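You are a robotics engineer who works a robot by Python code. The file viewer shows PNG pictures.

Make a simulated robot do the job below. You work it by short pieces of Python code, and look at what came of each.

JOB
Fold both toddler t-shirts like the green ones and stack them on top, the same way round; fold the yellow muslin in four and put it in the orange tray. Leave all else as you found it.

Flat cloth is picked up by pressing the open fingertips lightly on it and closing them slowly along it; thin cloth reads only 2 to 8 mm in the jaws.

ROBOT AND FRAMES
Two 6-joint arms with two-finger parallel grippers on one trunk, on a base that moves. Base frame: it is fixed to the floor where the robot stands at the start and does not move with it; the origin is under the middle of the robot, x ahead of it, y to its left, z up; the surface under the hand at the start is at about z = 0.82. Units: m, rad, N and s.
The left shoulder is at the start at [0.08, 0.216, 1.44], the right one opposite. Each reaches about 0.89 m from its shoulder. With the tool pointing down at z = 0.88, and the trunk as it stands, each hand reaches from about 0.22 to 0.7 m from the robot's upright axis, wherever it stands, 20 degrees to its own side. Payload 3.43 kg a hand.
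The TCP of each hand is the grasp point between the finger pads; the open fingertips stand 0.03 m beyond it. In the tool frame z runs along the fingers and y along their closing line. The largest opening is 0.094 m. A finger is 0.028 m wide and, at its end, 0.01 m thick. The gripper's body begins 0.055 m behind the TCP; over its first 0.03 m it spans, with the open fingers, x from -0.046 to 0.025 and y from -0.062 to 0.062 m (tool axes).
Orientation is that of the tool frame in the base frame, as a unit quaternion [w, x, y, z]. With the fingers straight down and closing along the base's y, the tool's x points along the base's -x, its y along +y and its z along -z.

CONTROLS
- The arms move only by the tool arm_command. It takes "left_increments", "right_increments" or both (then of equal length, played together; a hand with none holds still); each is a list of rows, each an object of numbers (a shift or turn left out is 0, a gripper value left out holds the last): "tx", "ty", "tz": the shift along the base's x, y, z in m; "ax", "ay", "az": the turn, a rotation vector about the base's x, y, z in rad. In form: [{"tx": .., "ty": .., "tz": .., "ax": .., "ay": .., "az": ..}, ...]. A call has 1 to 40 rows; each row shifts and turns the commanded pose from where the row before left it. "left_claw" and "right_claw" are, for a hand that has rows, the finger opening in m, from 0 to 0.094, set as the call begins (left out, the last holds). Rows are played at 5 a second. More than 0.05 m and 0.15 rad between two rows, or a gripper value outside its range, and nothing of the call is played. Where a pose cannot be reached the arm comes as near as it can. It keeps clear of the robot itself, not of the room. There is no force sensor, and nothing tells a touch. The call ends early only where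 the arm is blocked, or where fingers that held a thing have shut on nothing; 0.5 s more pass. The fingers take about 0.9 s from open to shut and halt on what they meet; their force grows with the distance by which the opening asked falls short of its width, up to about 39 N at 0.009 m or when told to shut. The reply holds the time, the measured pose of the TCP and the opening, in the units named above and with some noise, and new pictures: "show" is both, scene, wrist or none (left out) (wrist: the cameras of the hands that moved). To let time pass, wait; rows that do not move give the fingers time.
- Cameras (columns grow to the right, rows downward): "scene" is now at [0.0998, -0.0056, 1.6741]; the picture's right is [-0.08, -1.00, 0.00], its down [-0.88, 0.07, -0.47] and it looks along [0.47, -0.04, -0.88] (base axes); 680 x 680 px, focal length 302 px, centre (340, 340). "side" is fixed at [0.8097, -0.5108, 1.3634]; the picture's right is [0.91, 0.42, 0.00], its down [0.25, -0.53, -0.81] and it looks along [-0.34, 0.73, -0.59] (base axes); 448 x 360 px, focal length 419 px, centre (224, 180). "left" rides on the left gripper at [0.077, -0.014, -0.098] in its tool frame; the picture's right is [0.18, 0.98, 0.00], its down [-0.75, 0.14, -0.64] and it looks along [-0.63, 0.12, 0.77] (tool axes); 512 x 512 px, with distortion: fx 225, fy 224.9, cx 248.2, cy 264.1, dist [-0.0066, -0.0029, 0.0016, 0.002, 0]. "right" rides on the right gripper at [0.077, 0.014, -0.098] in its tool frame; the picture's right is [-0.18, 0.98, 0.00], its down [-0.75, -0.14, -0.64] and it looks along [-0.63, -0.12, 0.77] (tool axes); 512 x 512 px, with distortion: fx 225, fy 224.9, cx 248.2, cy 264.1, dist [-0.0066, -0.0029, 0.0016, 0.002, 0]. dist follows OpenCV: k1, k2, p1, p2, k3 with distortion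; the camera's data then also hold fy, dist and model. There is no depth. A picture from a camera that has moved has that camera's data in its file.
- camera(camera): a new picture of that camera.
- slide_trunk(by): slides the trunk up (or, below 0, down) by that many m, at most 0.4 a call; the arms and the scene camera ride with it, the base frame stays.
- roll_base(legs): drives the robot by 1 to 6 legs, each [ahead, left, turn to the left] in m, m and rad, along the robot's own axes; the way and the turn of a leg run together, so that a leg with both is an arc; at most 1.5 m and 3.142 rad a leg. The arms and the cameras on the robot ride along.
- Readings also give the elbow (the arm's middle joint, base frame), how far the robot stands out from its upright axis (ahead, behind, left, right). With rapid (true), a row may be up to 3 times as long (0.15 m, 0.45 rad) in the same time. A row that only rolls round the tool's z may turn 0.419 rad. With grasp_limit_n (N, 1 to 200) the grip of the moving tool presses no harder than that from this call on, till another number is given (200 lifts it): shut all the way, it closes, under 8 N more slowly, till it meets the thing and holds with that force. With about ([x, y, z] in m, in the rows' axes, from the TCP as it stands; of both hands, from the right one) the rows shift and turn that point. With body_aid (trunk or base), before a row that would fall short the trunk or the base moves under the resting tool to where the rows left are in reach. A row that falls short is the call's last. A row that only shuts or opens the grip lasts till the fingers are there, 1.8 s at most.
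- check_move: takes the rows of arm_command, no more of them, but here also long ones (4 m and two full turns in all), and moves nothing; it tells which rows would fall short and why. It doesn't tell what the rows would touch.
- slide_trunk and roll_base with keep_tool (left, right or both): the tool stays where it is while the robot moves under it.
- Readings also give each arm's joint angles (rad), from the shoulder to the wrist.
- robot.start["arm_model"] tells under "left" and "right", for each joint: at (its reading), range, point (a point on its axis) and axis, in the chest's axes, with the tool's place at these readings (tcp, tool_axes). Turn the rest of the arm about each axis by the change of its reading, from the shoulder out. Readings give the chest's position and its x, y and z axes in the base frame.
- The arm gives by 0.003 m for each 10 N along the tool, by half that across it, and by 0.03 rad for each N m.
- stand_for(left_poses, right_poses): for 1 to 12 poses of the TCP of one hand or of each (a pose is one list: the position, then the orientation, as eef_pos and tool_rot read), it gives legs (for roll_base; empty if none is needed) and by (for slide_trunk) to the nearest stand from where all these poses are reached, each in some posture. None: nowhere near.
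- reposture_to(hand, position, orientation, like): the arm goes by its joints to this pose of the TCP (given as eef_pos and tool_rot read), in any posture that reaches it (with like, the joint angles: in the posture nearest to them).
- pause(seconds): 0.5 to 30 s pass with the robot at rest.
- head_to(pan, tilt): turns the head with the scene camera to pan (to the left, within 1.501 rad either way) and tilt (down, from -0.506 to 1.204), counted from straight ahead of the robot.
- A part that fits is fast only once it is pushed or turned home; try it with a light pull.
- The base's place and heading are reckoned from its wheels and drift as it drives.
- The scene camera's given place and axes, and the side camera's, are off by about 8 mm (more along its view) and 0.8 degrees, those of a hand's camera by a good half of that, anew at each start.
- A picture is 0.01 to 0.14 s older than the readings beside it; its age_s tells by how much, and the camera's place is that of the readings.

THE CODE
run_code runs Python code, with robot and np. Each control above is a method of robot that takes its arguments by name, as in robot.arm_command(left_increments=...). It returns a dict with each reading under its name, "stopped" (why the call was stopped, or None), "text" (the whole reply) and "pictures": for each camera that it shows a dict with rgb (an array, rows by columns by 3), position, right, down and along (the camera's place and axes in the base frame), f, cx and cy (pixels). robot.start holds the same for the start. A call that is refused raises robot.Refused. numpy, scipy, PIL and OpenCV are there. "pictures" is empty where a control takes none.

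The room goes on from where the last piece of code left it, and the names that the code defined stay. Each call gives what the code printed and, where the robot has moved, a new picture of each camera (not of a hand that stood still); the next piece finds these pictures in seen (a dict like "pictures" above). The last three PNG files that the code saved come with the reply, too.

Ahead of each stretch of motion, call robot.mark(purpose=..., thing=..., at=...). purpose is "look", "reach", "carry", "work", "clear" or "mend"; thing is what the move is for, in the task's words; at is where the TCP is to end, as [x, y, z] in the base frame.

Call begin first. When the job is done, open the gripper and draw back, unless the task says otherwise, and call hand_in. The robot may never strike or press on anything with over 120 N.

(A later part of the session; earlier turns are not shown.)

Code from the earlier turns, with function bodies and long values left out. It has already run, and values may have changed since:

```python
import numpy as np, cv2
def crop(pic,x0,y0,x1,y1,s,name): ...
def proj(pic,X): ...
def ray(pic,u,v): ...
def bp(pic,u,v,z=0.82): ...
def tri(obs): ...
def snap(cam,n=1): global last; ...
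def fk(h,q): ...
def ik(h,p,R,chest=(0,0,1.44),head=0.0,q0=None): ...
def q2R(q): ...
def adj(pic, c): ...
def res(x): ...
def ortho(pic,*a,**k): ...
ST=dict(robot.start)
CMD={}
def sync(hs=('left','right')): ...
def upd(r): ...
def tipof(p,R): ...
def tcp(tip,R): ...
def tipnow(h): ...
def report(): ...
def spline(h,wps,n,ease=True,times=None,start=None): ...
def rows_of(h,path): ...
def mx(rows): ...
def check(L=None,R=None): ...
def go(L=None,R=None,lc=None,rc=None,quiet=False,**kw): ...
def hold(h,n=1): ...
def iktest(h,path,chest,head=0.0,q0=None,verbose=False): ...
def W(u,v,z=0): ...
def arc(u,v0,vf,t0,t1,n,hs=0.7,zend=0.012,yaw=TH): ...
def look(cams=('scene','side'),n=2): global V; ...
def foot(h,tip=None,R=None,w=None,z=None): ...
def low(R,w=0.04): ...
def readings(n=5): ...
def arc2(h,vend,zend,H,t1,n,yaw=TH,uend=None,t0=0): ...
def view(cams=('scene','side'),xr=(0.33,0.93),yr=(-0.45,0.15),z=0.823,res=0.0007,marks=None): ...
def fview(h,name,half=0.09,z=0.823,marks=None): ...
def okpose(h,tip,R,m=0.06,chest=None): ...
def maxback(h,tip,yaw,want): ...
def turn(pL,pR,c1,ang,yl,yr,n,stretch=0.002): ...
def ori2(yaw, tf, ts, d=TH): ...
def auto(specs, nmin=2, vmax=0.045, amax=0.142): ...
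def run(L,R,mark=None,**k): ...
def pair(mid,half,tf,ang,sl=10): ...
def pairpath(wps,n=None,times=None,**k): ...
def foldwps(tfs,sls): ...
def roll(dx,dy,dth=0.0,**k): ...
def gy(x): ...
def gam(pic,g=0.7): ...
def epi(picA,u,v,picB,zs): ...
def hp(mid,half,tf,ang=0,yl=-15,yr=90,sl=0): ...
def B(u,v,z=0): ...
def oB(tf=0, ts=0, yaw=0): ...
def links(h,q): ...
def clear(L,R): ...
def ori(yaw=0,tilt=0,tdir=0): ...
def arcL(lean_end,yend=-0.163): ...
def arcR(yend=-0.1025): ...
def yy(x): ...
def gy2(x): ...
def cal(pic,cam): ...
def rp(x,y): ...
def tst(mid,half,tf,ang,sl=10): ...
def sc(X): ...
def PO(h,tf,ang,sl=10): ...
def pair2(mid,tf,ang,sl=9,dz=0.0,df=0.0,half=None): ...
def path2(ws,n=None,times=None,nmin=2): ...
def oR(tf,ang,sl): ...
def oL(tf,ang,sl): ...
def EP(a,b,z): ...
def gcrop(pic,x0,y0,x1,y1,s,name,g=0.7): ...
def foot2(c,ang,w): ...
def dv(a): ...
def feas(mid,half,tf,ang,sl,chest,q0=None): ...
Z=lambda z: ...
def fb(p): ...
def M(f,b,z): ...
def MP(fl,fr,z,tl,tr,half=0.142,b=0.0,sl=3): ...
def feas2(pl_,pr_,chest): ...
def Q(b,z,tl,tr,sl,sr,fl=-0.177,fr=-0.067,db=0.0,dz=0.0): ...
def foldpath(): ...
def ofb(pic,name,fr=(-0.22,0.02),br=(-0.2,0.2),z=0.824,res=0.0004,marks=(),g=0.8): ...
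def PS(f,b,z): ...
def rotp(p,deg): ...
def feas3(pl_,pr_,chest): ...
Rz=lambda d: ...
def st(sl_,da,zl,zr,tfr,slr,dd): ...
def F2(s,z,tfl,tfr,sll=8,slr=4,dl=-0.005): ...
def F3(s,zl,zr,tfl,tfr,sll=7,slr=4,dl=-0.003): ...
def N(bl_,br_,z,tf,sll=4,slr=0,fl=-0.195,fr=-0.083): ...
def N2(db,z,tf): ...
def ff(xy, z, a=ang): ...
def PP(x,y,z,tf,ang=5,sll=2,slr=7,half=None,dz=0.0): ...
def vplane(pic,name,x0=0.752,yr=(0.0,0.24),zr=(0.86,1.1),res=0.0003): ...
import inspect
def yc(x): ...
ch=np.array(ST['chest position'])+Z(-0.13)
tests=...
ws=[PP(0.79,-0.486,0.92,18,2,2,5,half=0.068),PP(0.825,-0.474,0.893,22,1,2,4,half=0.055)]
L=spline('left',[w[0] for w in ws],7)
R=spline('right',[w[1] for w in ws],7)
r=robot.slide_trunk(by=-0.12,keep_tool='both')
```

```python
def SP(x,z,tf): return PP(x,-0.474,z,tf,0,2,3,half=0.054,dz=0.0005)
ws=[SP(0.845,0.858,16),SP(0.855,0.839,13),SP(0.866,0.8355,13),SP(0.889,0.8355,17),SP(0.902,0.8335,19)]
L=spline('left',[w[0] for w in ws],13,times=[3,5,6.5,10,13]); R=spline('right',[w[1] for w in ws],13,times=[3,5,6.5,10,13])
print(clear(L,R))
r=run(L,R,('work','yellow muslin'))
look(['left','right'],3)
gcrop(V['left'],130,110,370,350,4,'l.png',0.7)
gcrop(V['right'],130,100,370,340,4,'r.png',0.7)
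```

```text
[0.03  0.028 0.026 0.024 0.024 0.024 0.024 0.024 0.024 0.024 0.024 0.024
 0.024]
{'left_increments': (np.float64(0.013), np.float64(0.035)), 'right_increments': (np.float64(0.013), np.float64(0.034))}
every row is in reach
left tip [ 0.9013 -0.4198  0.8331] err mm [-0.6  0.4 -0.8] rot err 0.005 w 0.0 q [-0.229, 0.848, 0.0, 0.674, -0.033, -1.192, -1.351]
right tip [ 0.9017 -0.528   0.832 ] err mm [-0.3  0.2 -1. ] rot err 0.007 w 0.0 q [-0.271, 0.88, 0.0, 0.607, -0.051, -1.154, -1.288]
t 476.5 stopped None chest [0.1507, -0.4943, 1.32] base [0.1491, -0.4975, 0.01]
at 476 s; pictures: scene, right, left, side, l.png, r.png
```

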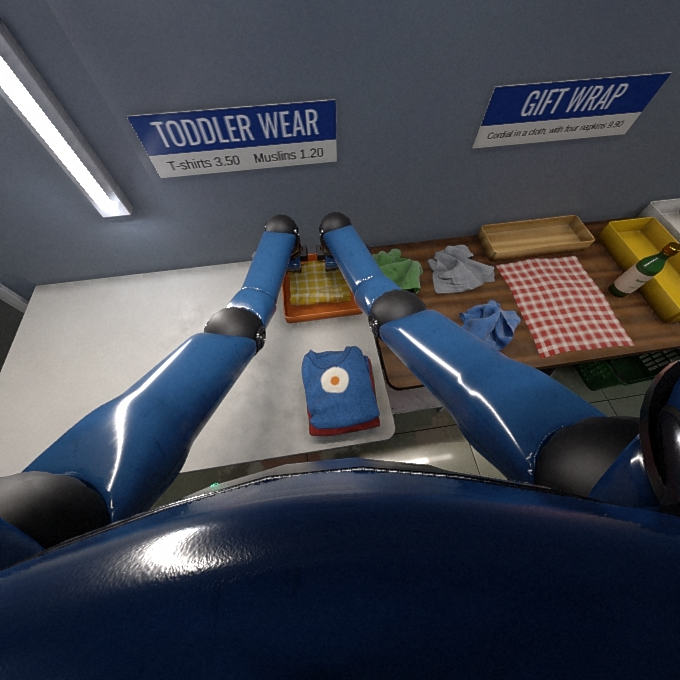

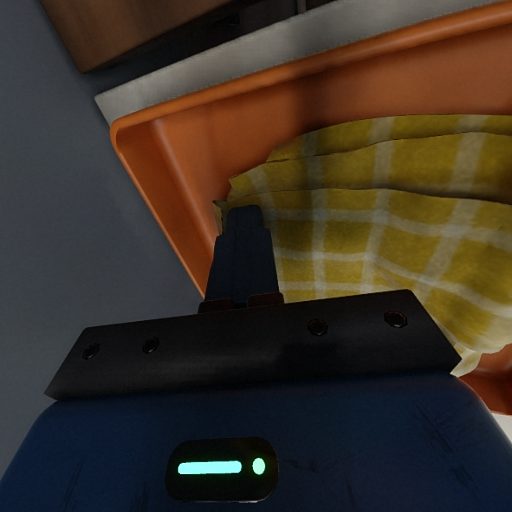

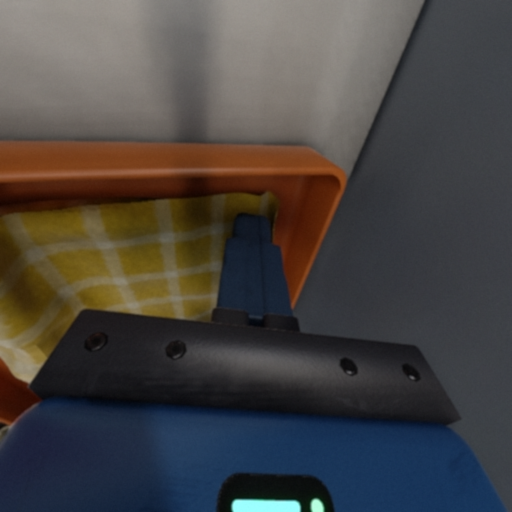

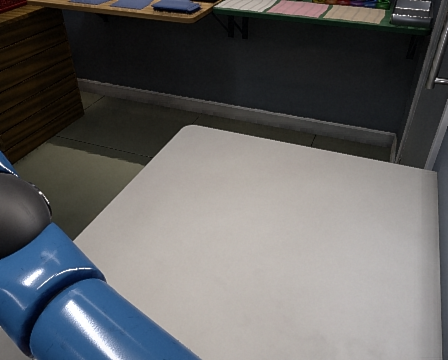

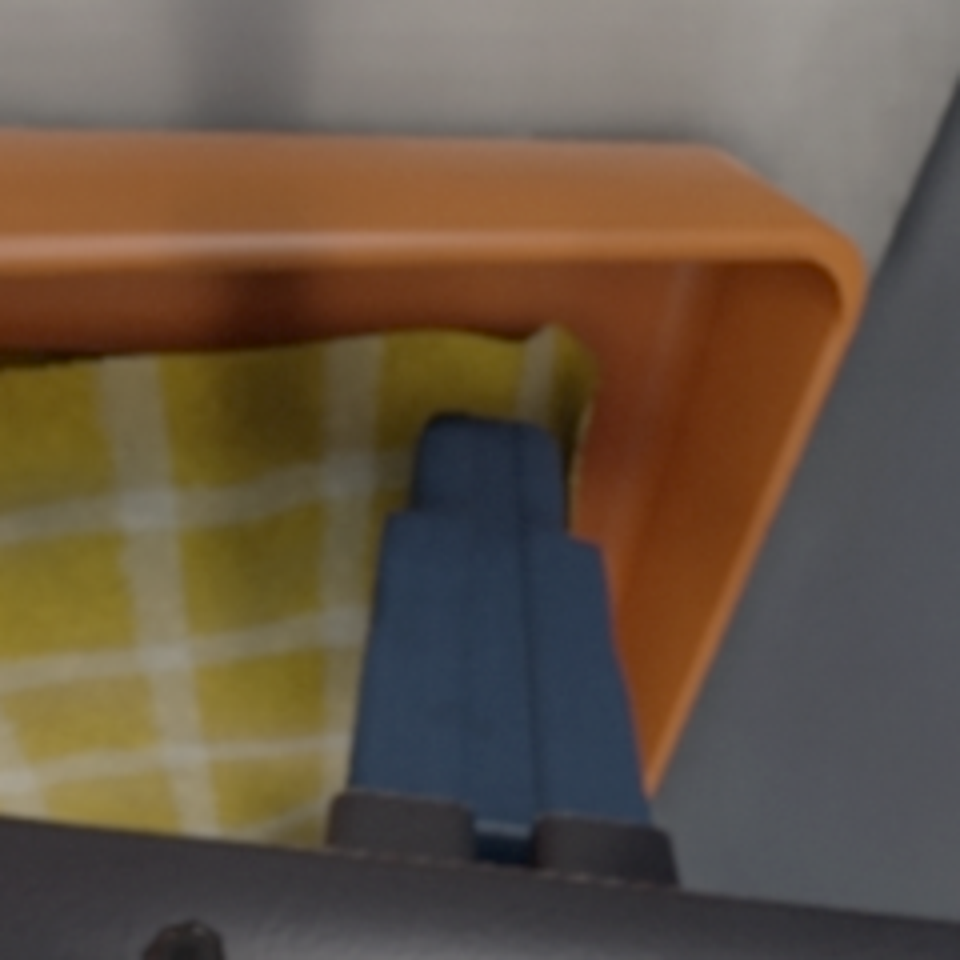

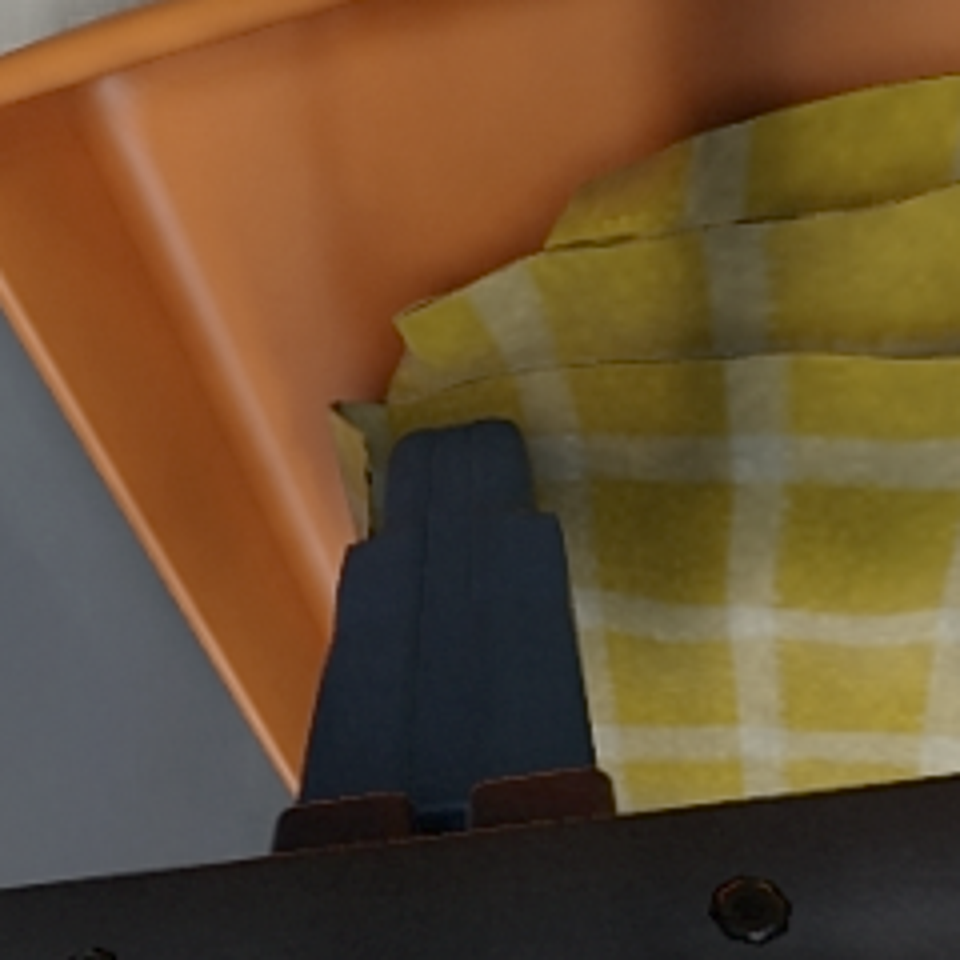

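```python
for c in ('left','right'):
    ortho(V[c],f'o_{c}.png',(0.73,0.95),(-0.61,-0.37),0.833,0.00025,0.02)
look(['left','right','scene'],3)
ortho(V['scene'],f'o_scene.png',(0.70,0.96),(-0.62,-0.36),0.833,0.0003,0.02)
print(np.round(V['left']['position'],3),np.round(V['right']['position'],3))
```

```text
[ 0.848 -0.337  0.945] [ 0.849 -0.606  0.943]
at 476 s; pictures: o_left.png, o_right.png, o_scene.png
```

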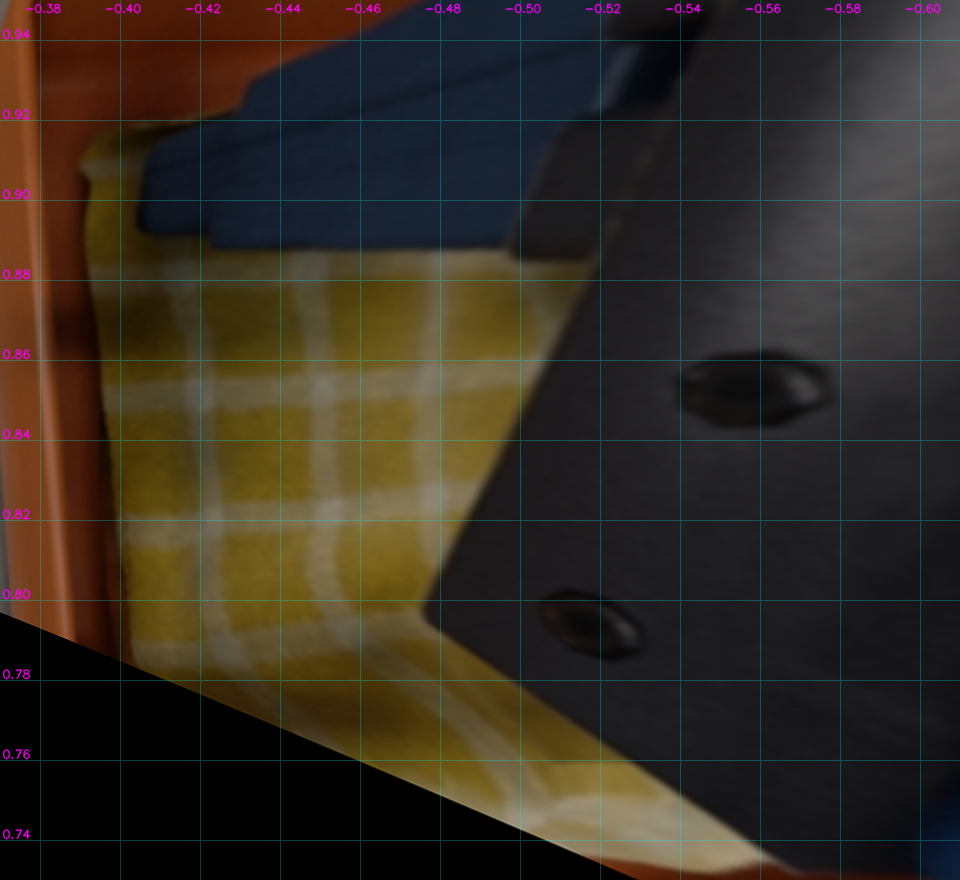

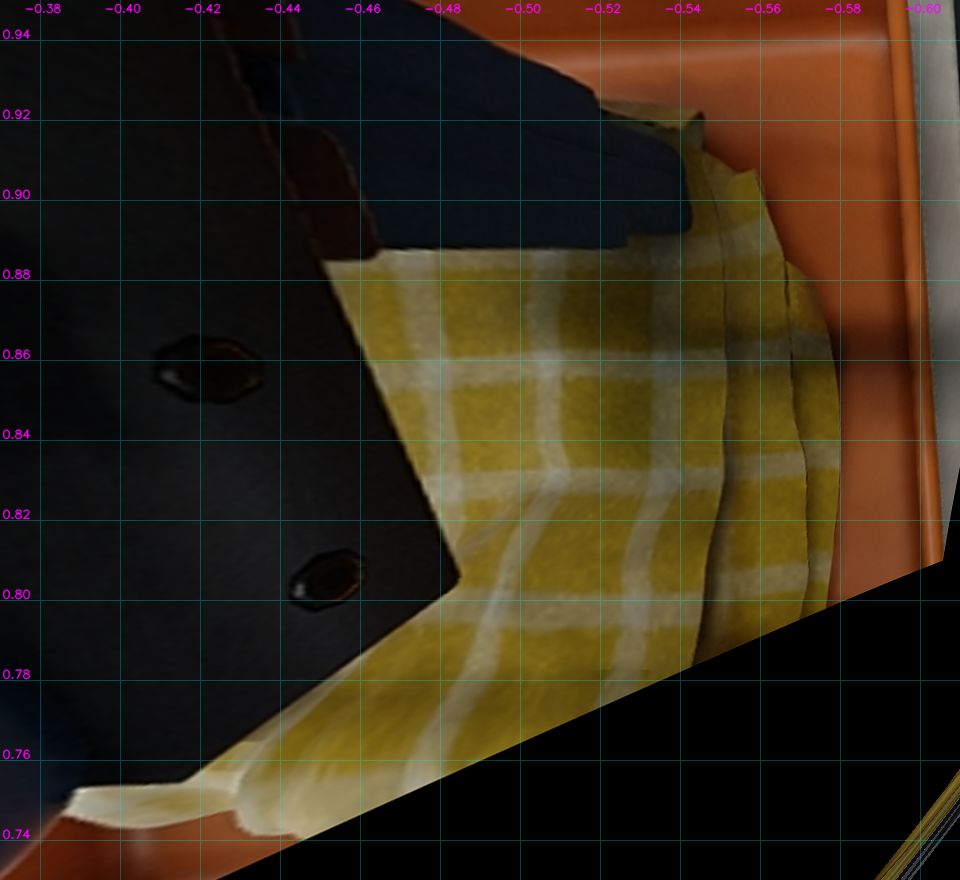

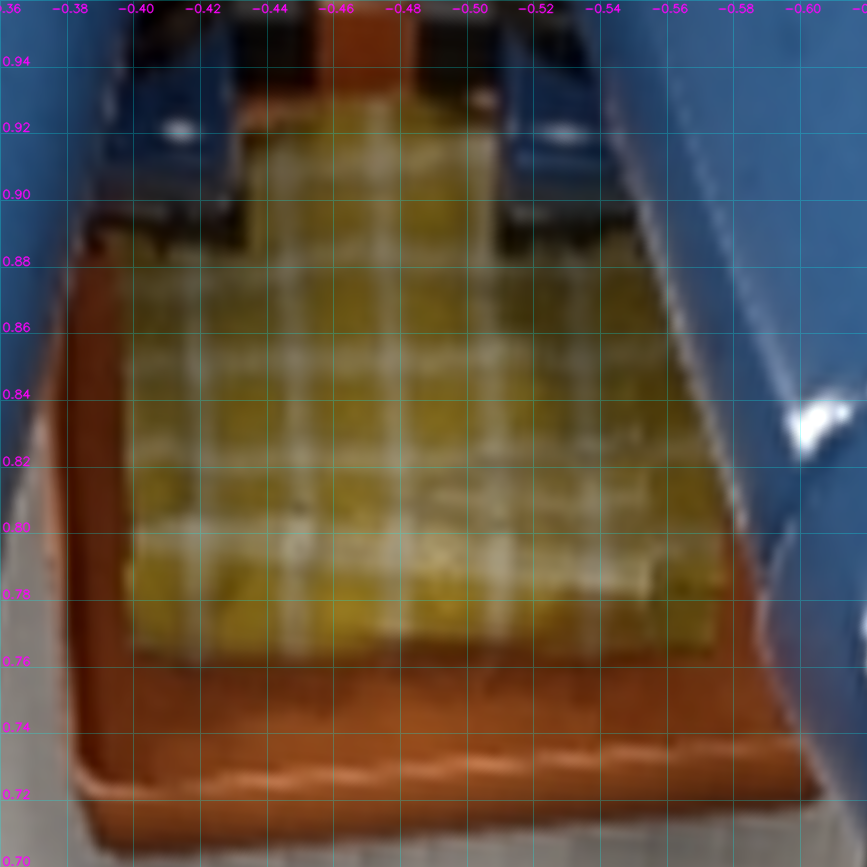

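```python
ws=[SP(0.899,0.8318,18.5),SP(0.886,0.8312,16.5),SP(0.874,0.8308,15)]
L=spline('left',[w[0] for w in ws],8,times=[2,5,8]); R=spline('right',[w[1] for w in ws],8,times=[2,5,8])
r=run(L,R,('mend','yellow muslin'))
look(['left','right','scene'],3)
for c in ('left','right'):
    ortho(V[c],f'o_{c}.png',(0.72,0.94),(-0.61,-0.37),0.833,0.00025,0.02)
ortho(V['scene'],f'o_scene.png',(0.70,0.96),(-0.62,-0.36),0.833,0.0003,0.02)
```

```text
{'left_increments': (np.float64(0.005), np.float64(0.014)), 'right_increments': (np.float64(0.005), np.float64(0.014))}
every row is in reach
left tip [ 0.8736 -0.4201  0.8304] err mm [-0.3 -0.1 -0.9] rot err 0.002 w 0.0 q [-0.236, 0.782, 0.0, 0.806, -0.024, -1.326, -1.347]
right tip [ 0.8733 -0.5278  0.8296] err mm [-0.8  0.3 -0.7] rot err 0.004 w 0.0 q [-0.274, 0.799, 0.0, 0.768, -0.026, -1.3, -1.29]
t 478.4 stopped None chest [0.1507, -0.4942, 1.32] base [0.1491, -0.4975, 0.01]
at 478 s; pictures: scene, right, left, side, o_left.png, o_right.png, o_scene.png
```

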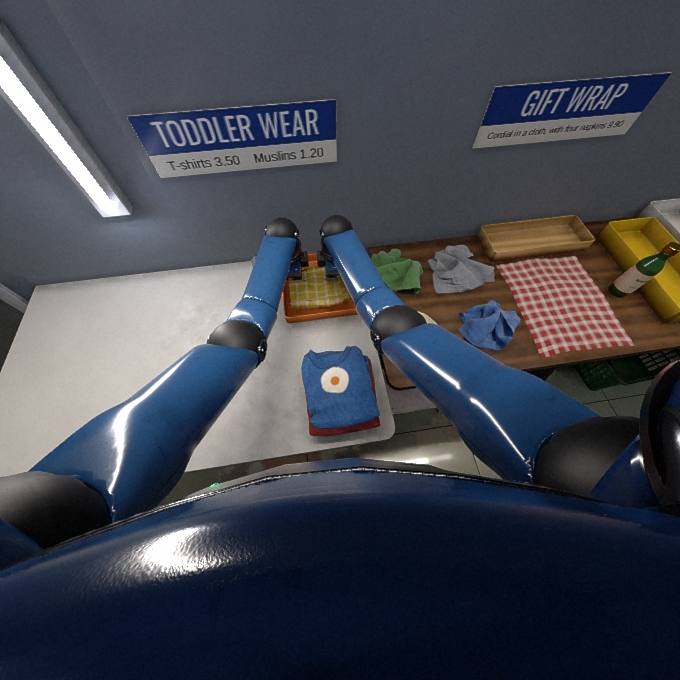

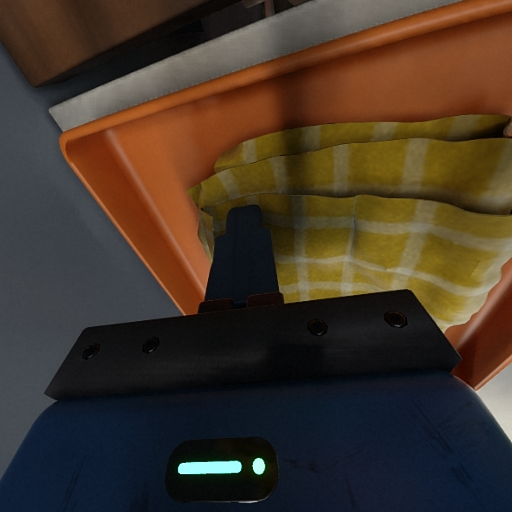

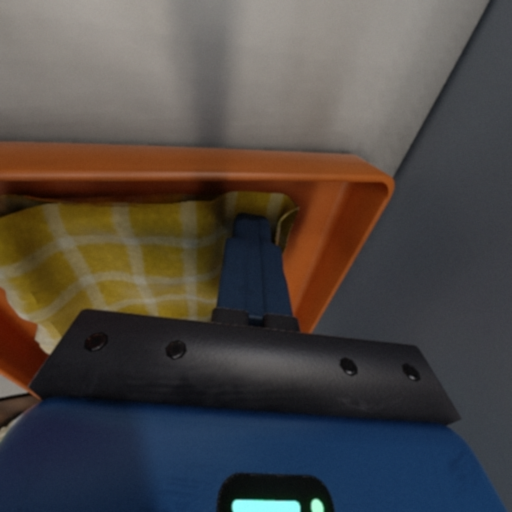

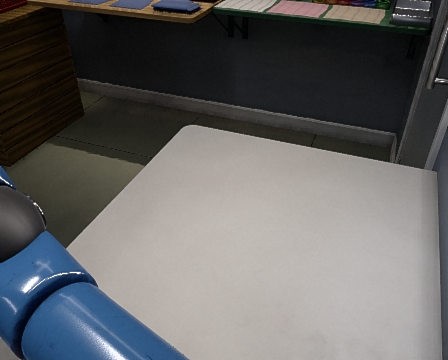

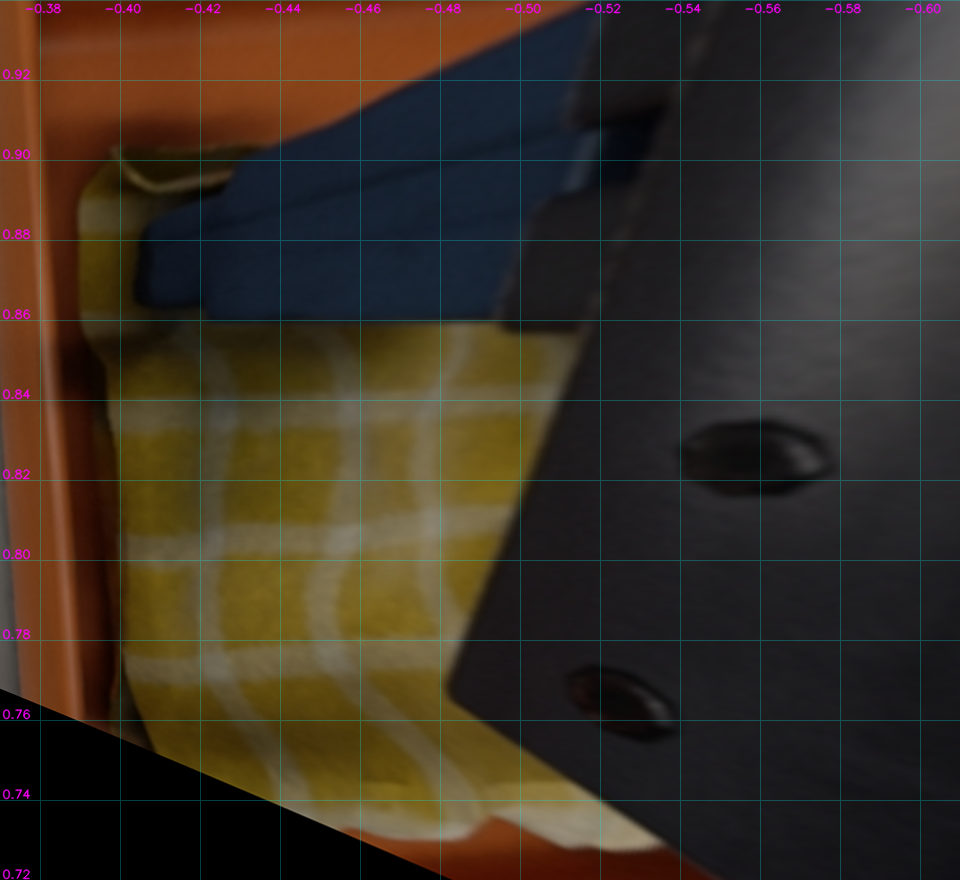

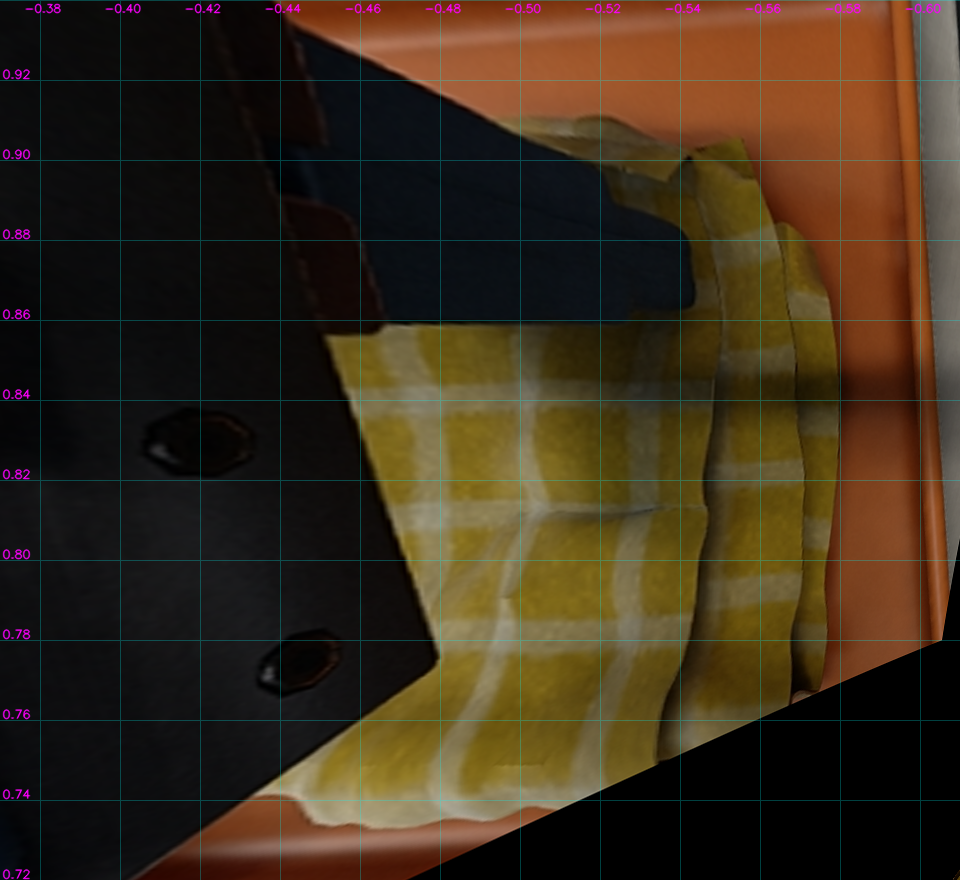

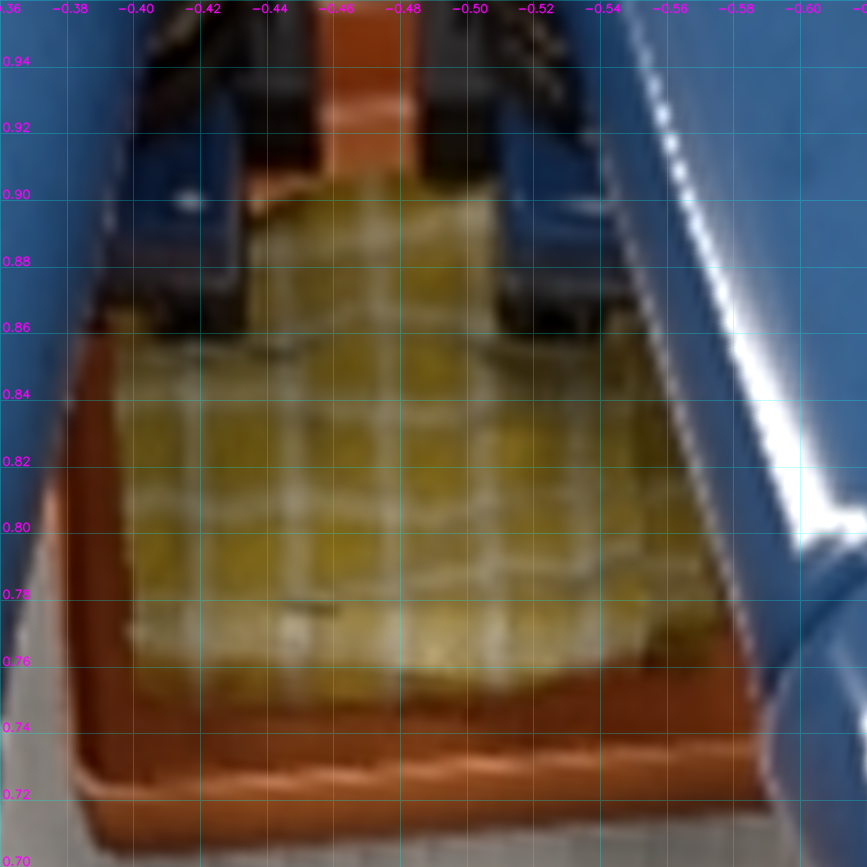

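```python
def shifted(w,d):
    o=[]
    for p,Rm in w:
        y=Rm[:,1]*np.sign(Rm[0,1]); o.append((p+d*y,Rm))
    return o
w0=SP(0.874,0.8283,14)
ch=np.array(ST['chest position']); print(feas3(*shifted(w0,0.014),ch))
r=run([w0[0]],[w0[1]],('work','yellow muslin'))
for wd in (0.013,0.026):
    w=shifted(w0,wd/2)
    r=run([w[0]],[w[1]],('work','yellow muslin'),lc=wd,rc=wd)
look(['left','right','scene'],3)
gcrop(V['left'],130,110,370,350,4,'l.png',0.7)
gcrop(V['right'],130,100,370,340,4,'r.png',0.7)
ortho(V['scene'],f'o_scene.png',(0.70,0.96),(-0.62,-0.36),0.833,0.0003,0.02)
```

```text
([0.6, 0.52], 0.024, (3, 3))
{'left_increments': (np.float64(0.002), np.float64(0.017)), 'right_increments': (np.float64(0.002), np.float64(0.017))}
every row is in reach
left tip [ 0.8736 -0.4201  0.8288] err mm [-0.3 -0.1  0. ] rot err 0.003 w 0.0 q [-0.234, 0.806, 0.0, 0.759, -0.023, -1.321, -1.349]
right tip [ 0.8737 -0.5276  0.8284] err mm [-0.5  0.4  0.5] rot err 0.004 w 0.0 q [-0.272, 0.824, 0.0, 0.719, -0.019, -1.292, -1.292]
t 478.9 stopped None chest [0.1502, -0.4943, 1.3201] base [0.1491, -0.4975, 0.01]
{'left_increments': (np.float64(0.007), np.float64(0.0)), 'right_increments': (np.float64(0.007), np.float64(0.0))}
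every row is in reach
left tip [ 0.8798 -0.4193  0.8305] err mm [-0.5  0.9  0.1] rot err 0.004 w 0.0129 q [-0.229, 0.834, 0.0, 0.71, -0.016, -1.299, -1.354]
right tip [ 0.8805 -0.5279  0.8302] err mm [0.  0.3 0.8] rot err 0.009 w 0.0129 q [-0.271, 0.862, 0.0, 0.654, -0.026, -1.264, -1.292]
t 480.0 stopped None chest [0.1505, -0.4941, 1.3201] base [0.1491, -0.4975, 0.01]
{'left_increments': (np.float64(0.006), np.float64(0.0)), 'right_increments': (np.float64(0.006), np.float64(0.0))}
every row is in reach
left tip [ 0.8859 -0.4199  0.8321] err mm [-0.7  0.3  0.2] rot err 0.004 w 0.0258 q [-0.227, 0.871, 0.0, 0.642, -0.016, -1.269, -1.356]
right tip [ 0.8863 -0.5282  0.8318] err mm [-0.5  0.1  0.8] rot err 0.011 w 0.0255 q [-0.269, 0.899, 0.0, 0.585, -0.026, -1.232, -1.295]
t 480.8 stopped None chest [0.1501, -0.4942, 1.32] base [0.1491, -0.4975, 0.01]
at 481 s; pictures: scene, right, left, side, l.png, r.png, o_scene.png
```

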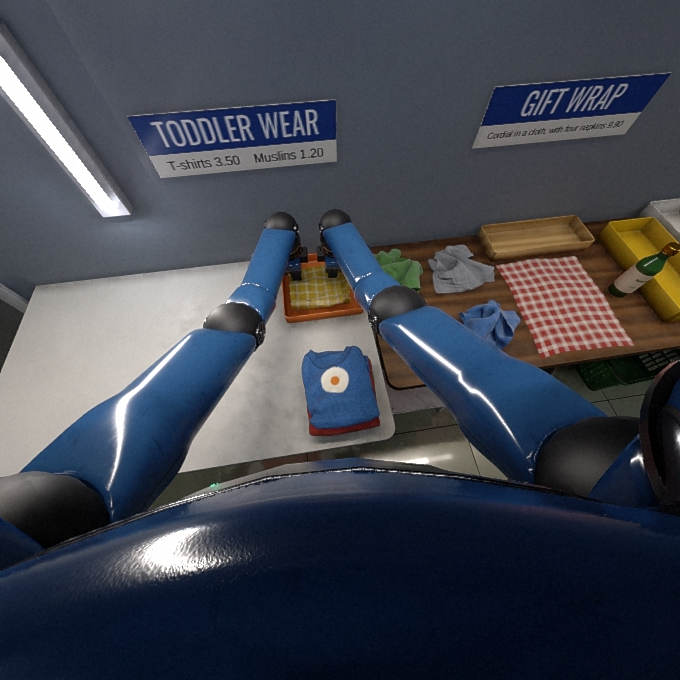

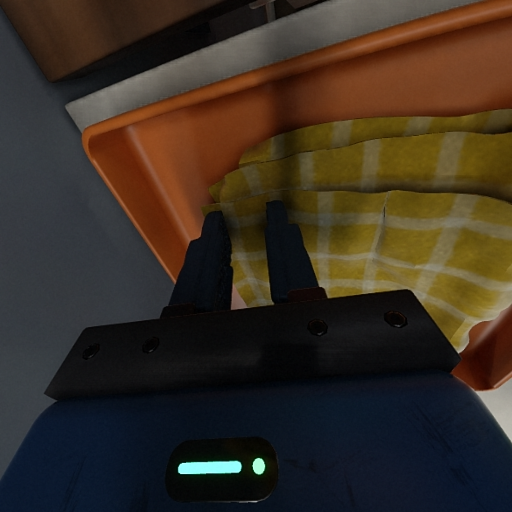

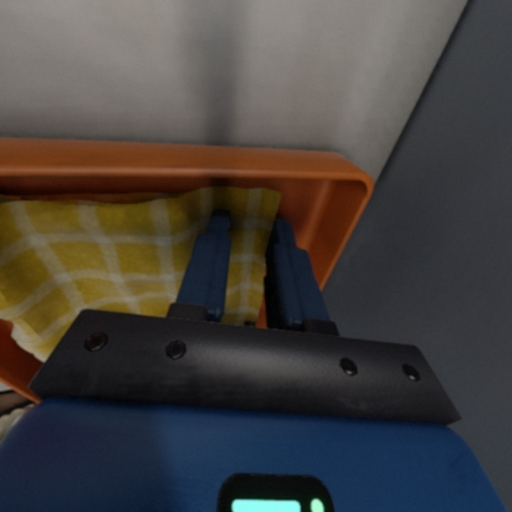

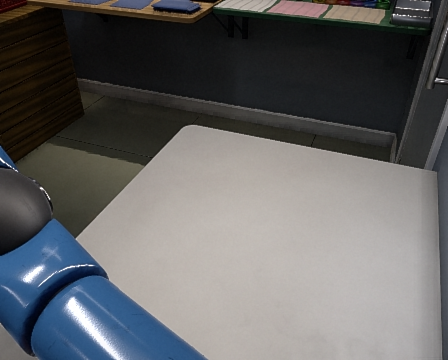

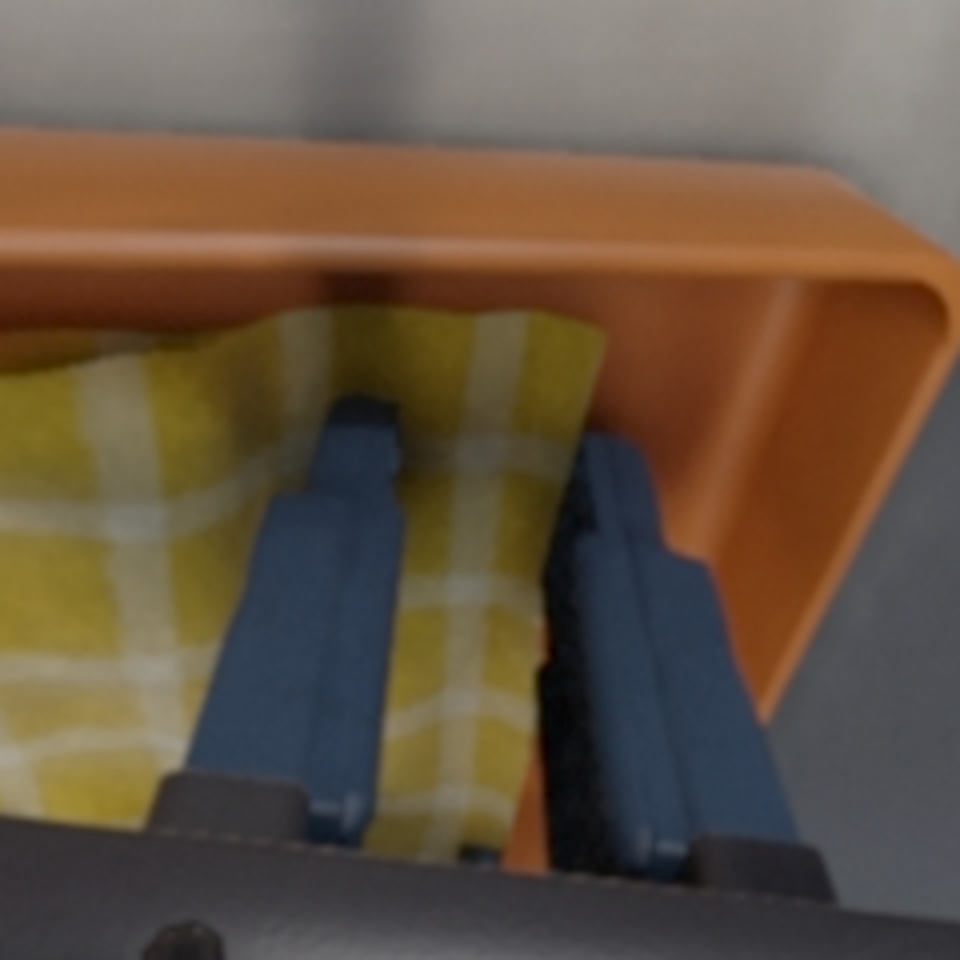

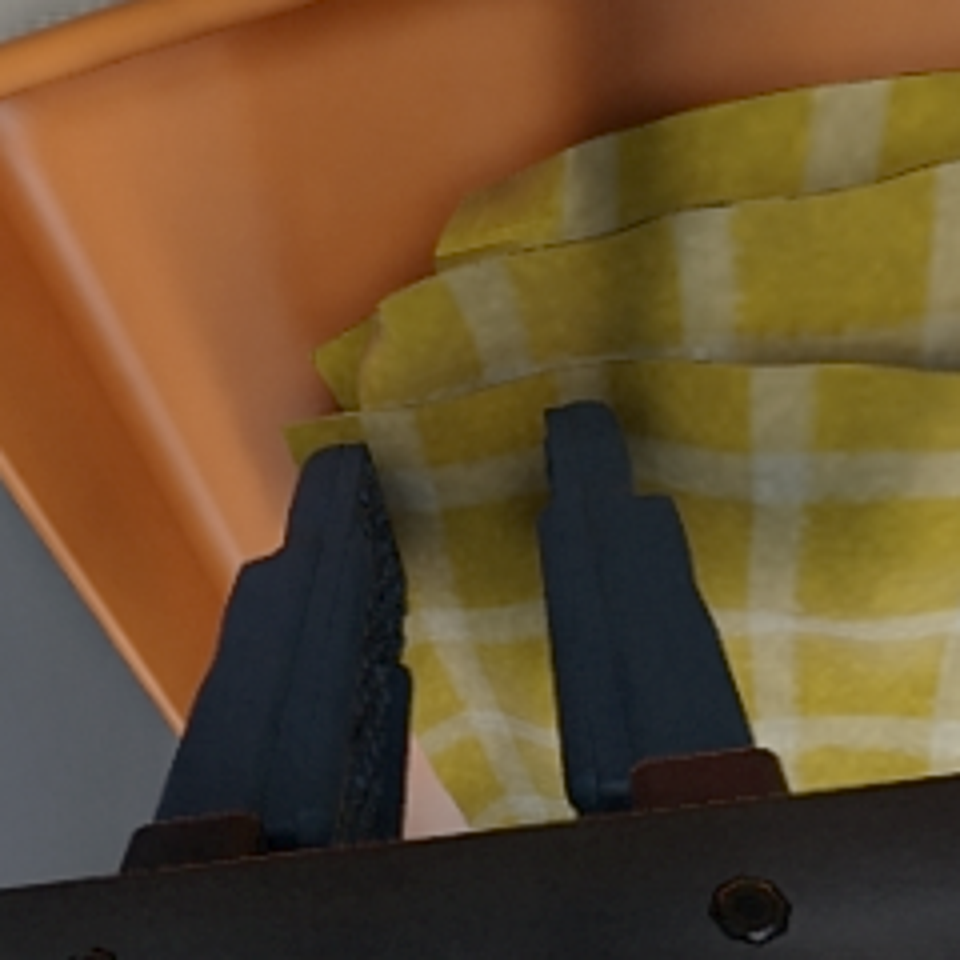

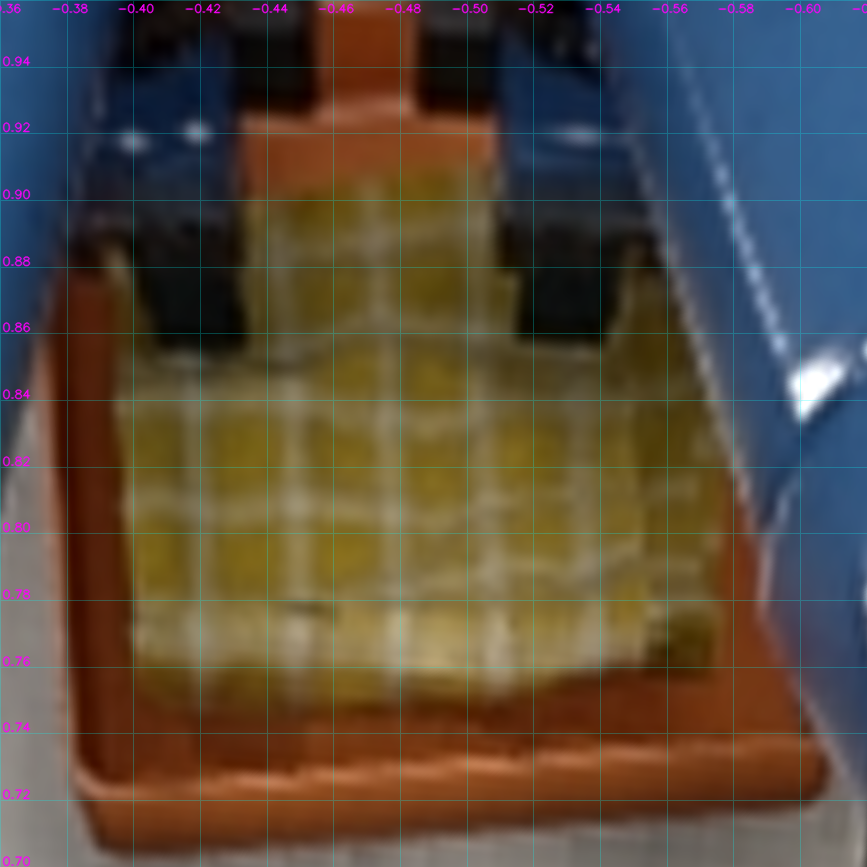

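```python
ws=[SP(0.887,0.846,15),SP(0.875,0.872,16),SP(0.815,0.892,12)]
L=spline('left',[w[0] for w in ws],8,times=[2,4,8]); R=spline('right',[w[1] for w in ws],8,times=[2,4,8])
r=run(L,R,('clear','yellow muslin'))
look(['left','right','scene'],4)
for c in ('left','right'):
    ortho(V[c],f'o_{c}.png',(0.72,0.94),(-0.61,-0.37),0.833,0.00025,0.02)
ortho(V['scene'],f'o_scene.png',(0.70,0.96),(-0.62,-0.36),0.833,0.0003,0.02)
print(np.round(V['left']['position'],3),np.round(V['right']['position'],3),np.round(V['scene']['position'],3))
```

```text
{'left_increments': (np.float64(0.019), np.float64(0.022)), 'right_increments': (np.float64(0.019), np.float64(0.022))}
every row is in reach
left tip [ 0.8146 -0.4196  0.8915] err mm [-0.4  0.5 -1. ] rot err 0.002 w 0.0258 q [-0.253, 0.625, 0.0, 1.295, -0.016, -1.707, -1.335]
right tip [ 0.8151 -0.528   0.8907] err mm [-0.1  0.1 -0.8] rot err 0.007 w 0.0258 q [-0.298, 0.639, 0.0, 1.265, -0.019, -1.684, -1.272]
t 482.9 stopped None chest [0.1511, -0.4942, 1.32] base [0.1491, -0.4975, 0.01]
[ 0.775 -0.337  1.009] [ 0.776 -0.606  1.007] [ 0.248 -0.502  1.564]
at 483 s; pictures: scene, right, left, side, o_left.png, o_right.png, o_scene.png
```

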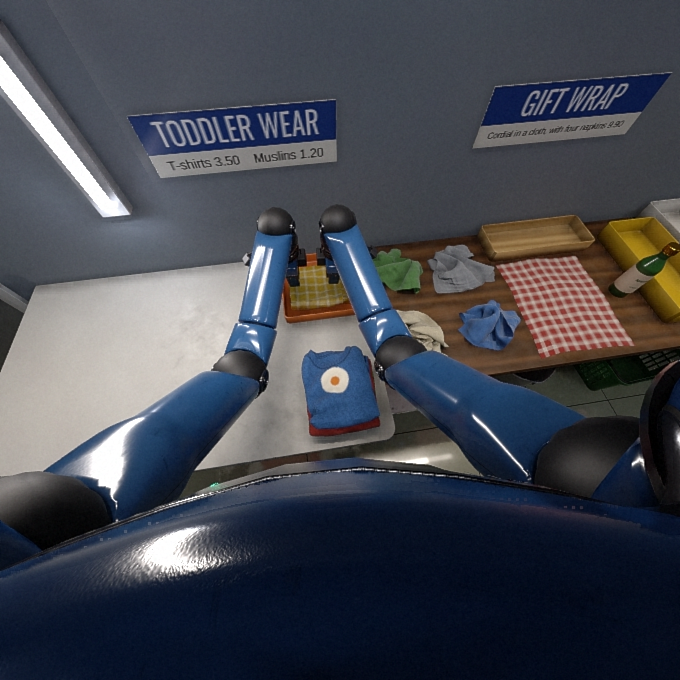

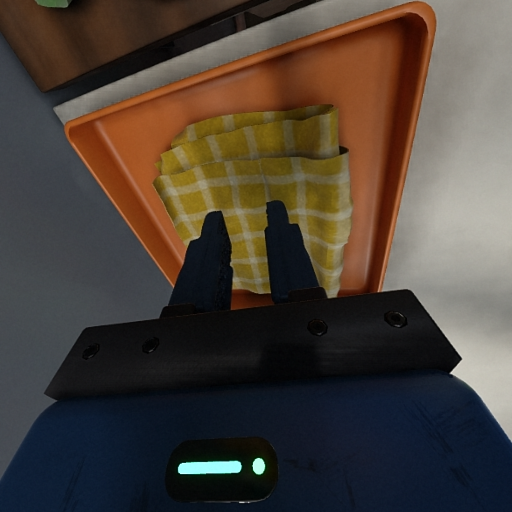

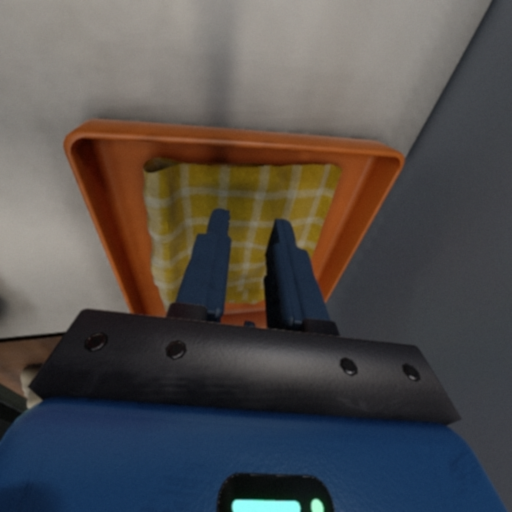

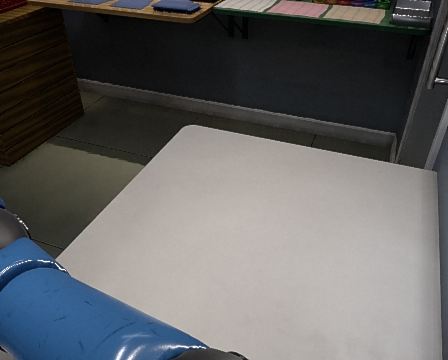

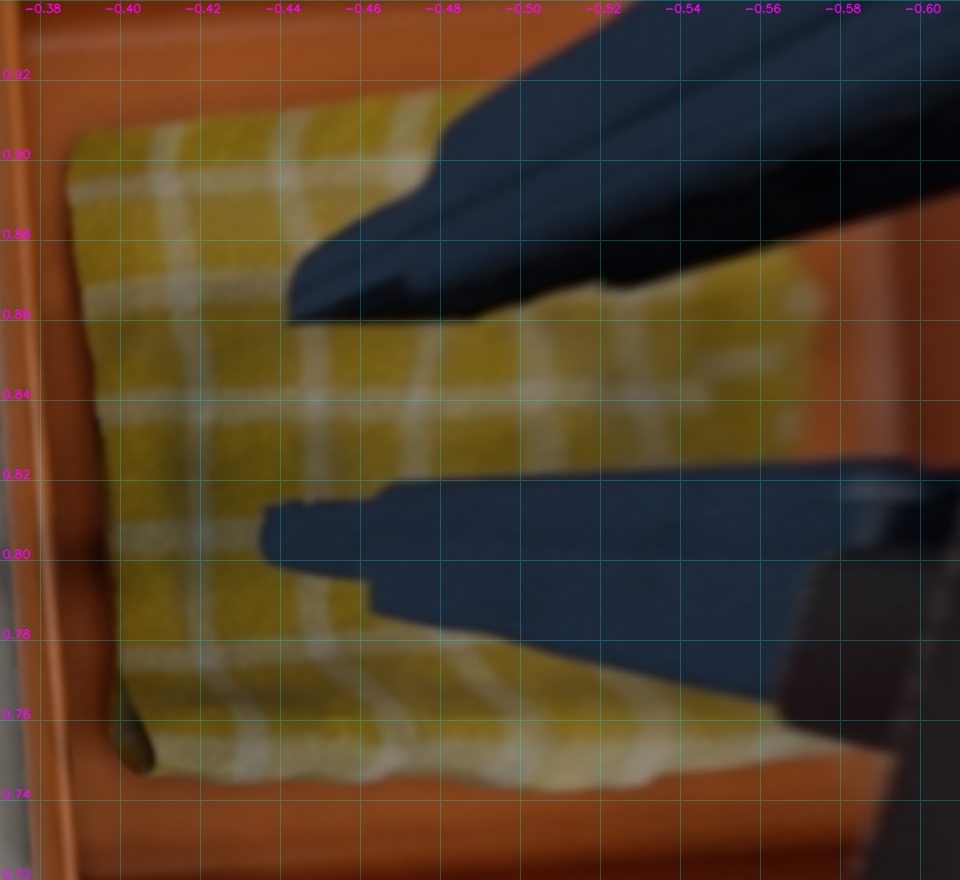

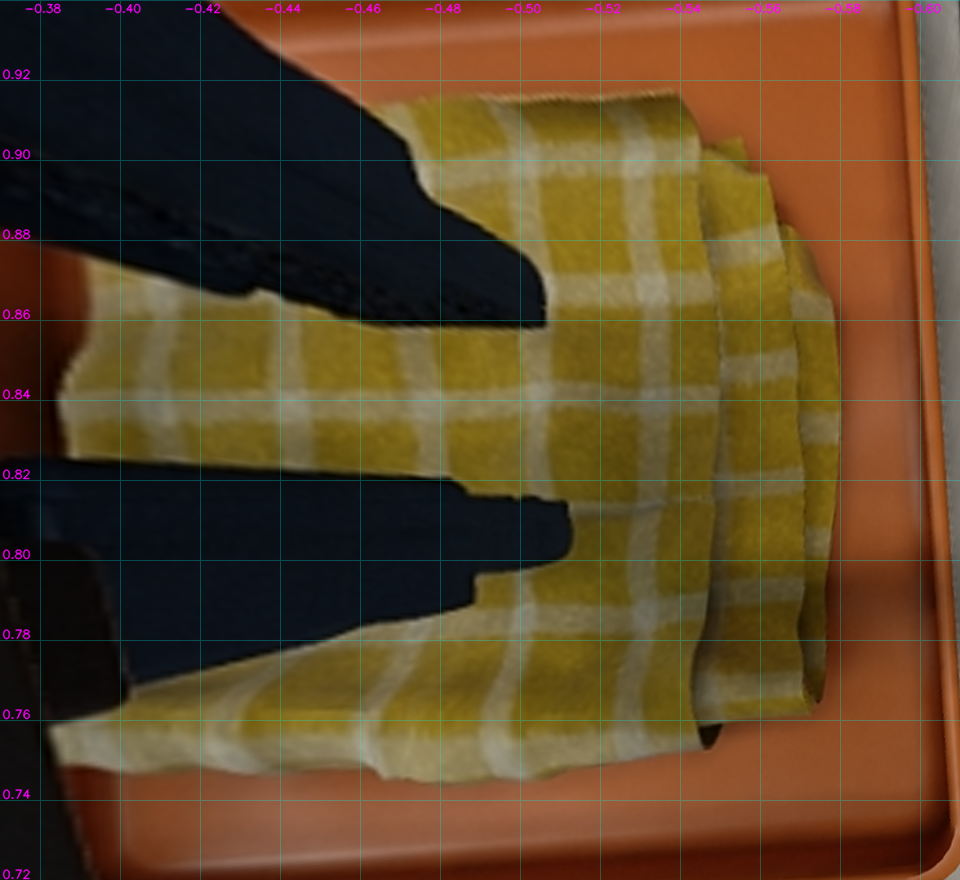

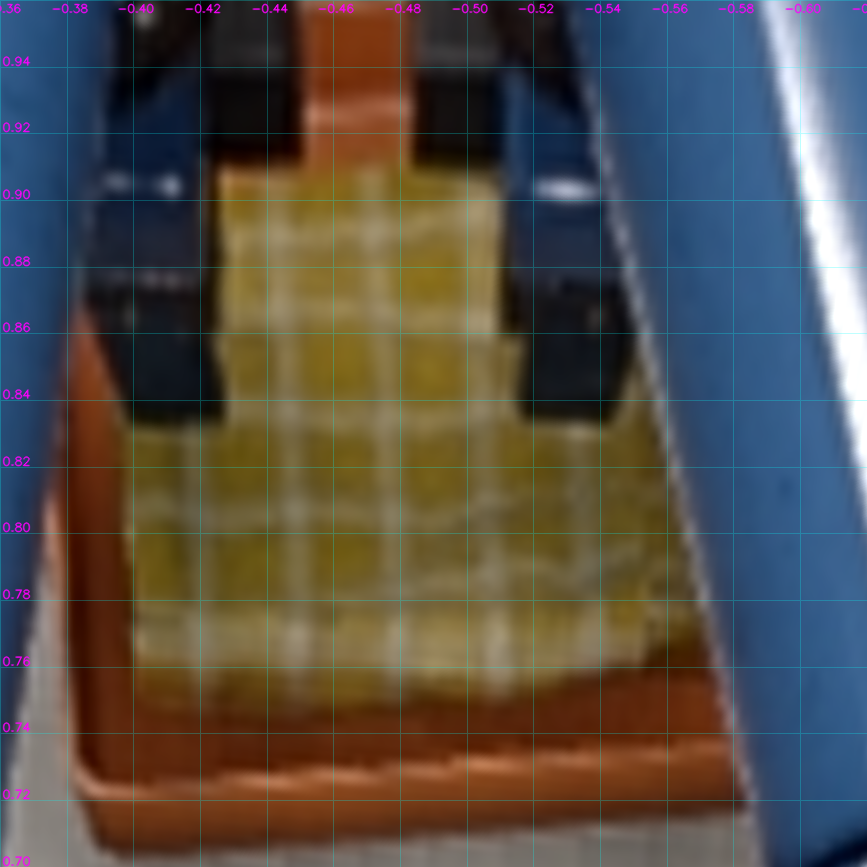

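```python
def SQ(x,z,tf): return PP(x,-0.479,z,tf,2,2,3,half=0.051,dz=0.0005)
ws=[SQ(0.790,0.868,7),SQ(0.780,0.850,4),SQ(0.772,0.836,3),SQ(0.769,0.8275,3)]
ch=np.array(ST['chest position'])
for w in ws: print(feas3(w[0],w[1],ch))
L=spline('left',[w[0] for w in ws],9,times=[3,5,7,9]); R=spline('right',[w[1] for w in ws],9,times=[3,5,7,9])
print(clear(L,R))
r=run(L,R,('work','yellow muslin'))
look(['left','right','scene'],3)
gcrop(V['left'],130,110,370,350,4,'l.png',0.7)
gcrop(V['right'],130,100,370,340,4,'r.png',0.7)
ortho(V['scene'],f'o_scene.png',(0.70,0.96),(-0.62,-0.36),0.833,0.0003,0.02)
```

```text
([0.26, 0.28], 0.018, (3, 3))
([0.26, 0.29], 0.018, (3, 3))
([0.28, 0.3], 0.018, (3, 3))
([0.29, 0.32], 0.018, (3, 3))
[0.022 0.02  0.019 0.018 0.018 0.018 0.018 0.018 0.018]
{'left_increments': (np.float64(0.012), np.float64(0.034)), 'right_increments': (np.float64(0.012), np.float64(0.034))}
every row is in reach
left tip [ 0.7684 -0.4287  0.8301] err mm [ 1.1 -0.6  2.1] rot err 0.005 w 0.0255 q [-0.274, 0.572, 0.0, 1.204, 0.019, -1.712, -1.269]
right tip [ 0.7708 -0.5301  0.8278] err mm [-0.2 -0.1  0.8] rot err 0.01 w 0.0255 q [-0.298, 0.588, 0.0, 1.169, 0.031, -1.686, -1.299]
t 485.2 stopped None chest [0.15, -0.4945, 1.3202] base [0.1492, -0.4976, 0.01]
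at 485 s; pictures: scene, right, left, side, l.png, r.png, o_scene.png
```

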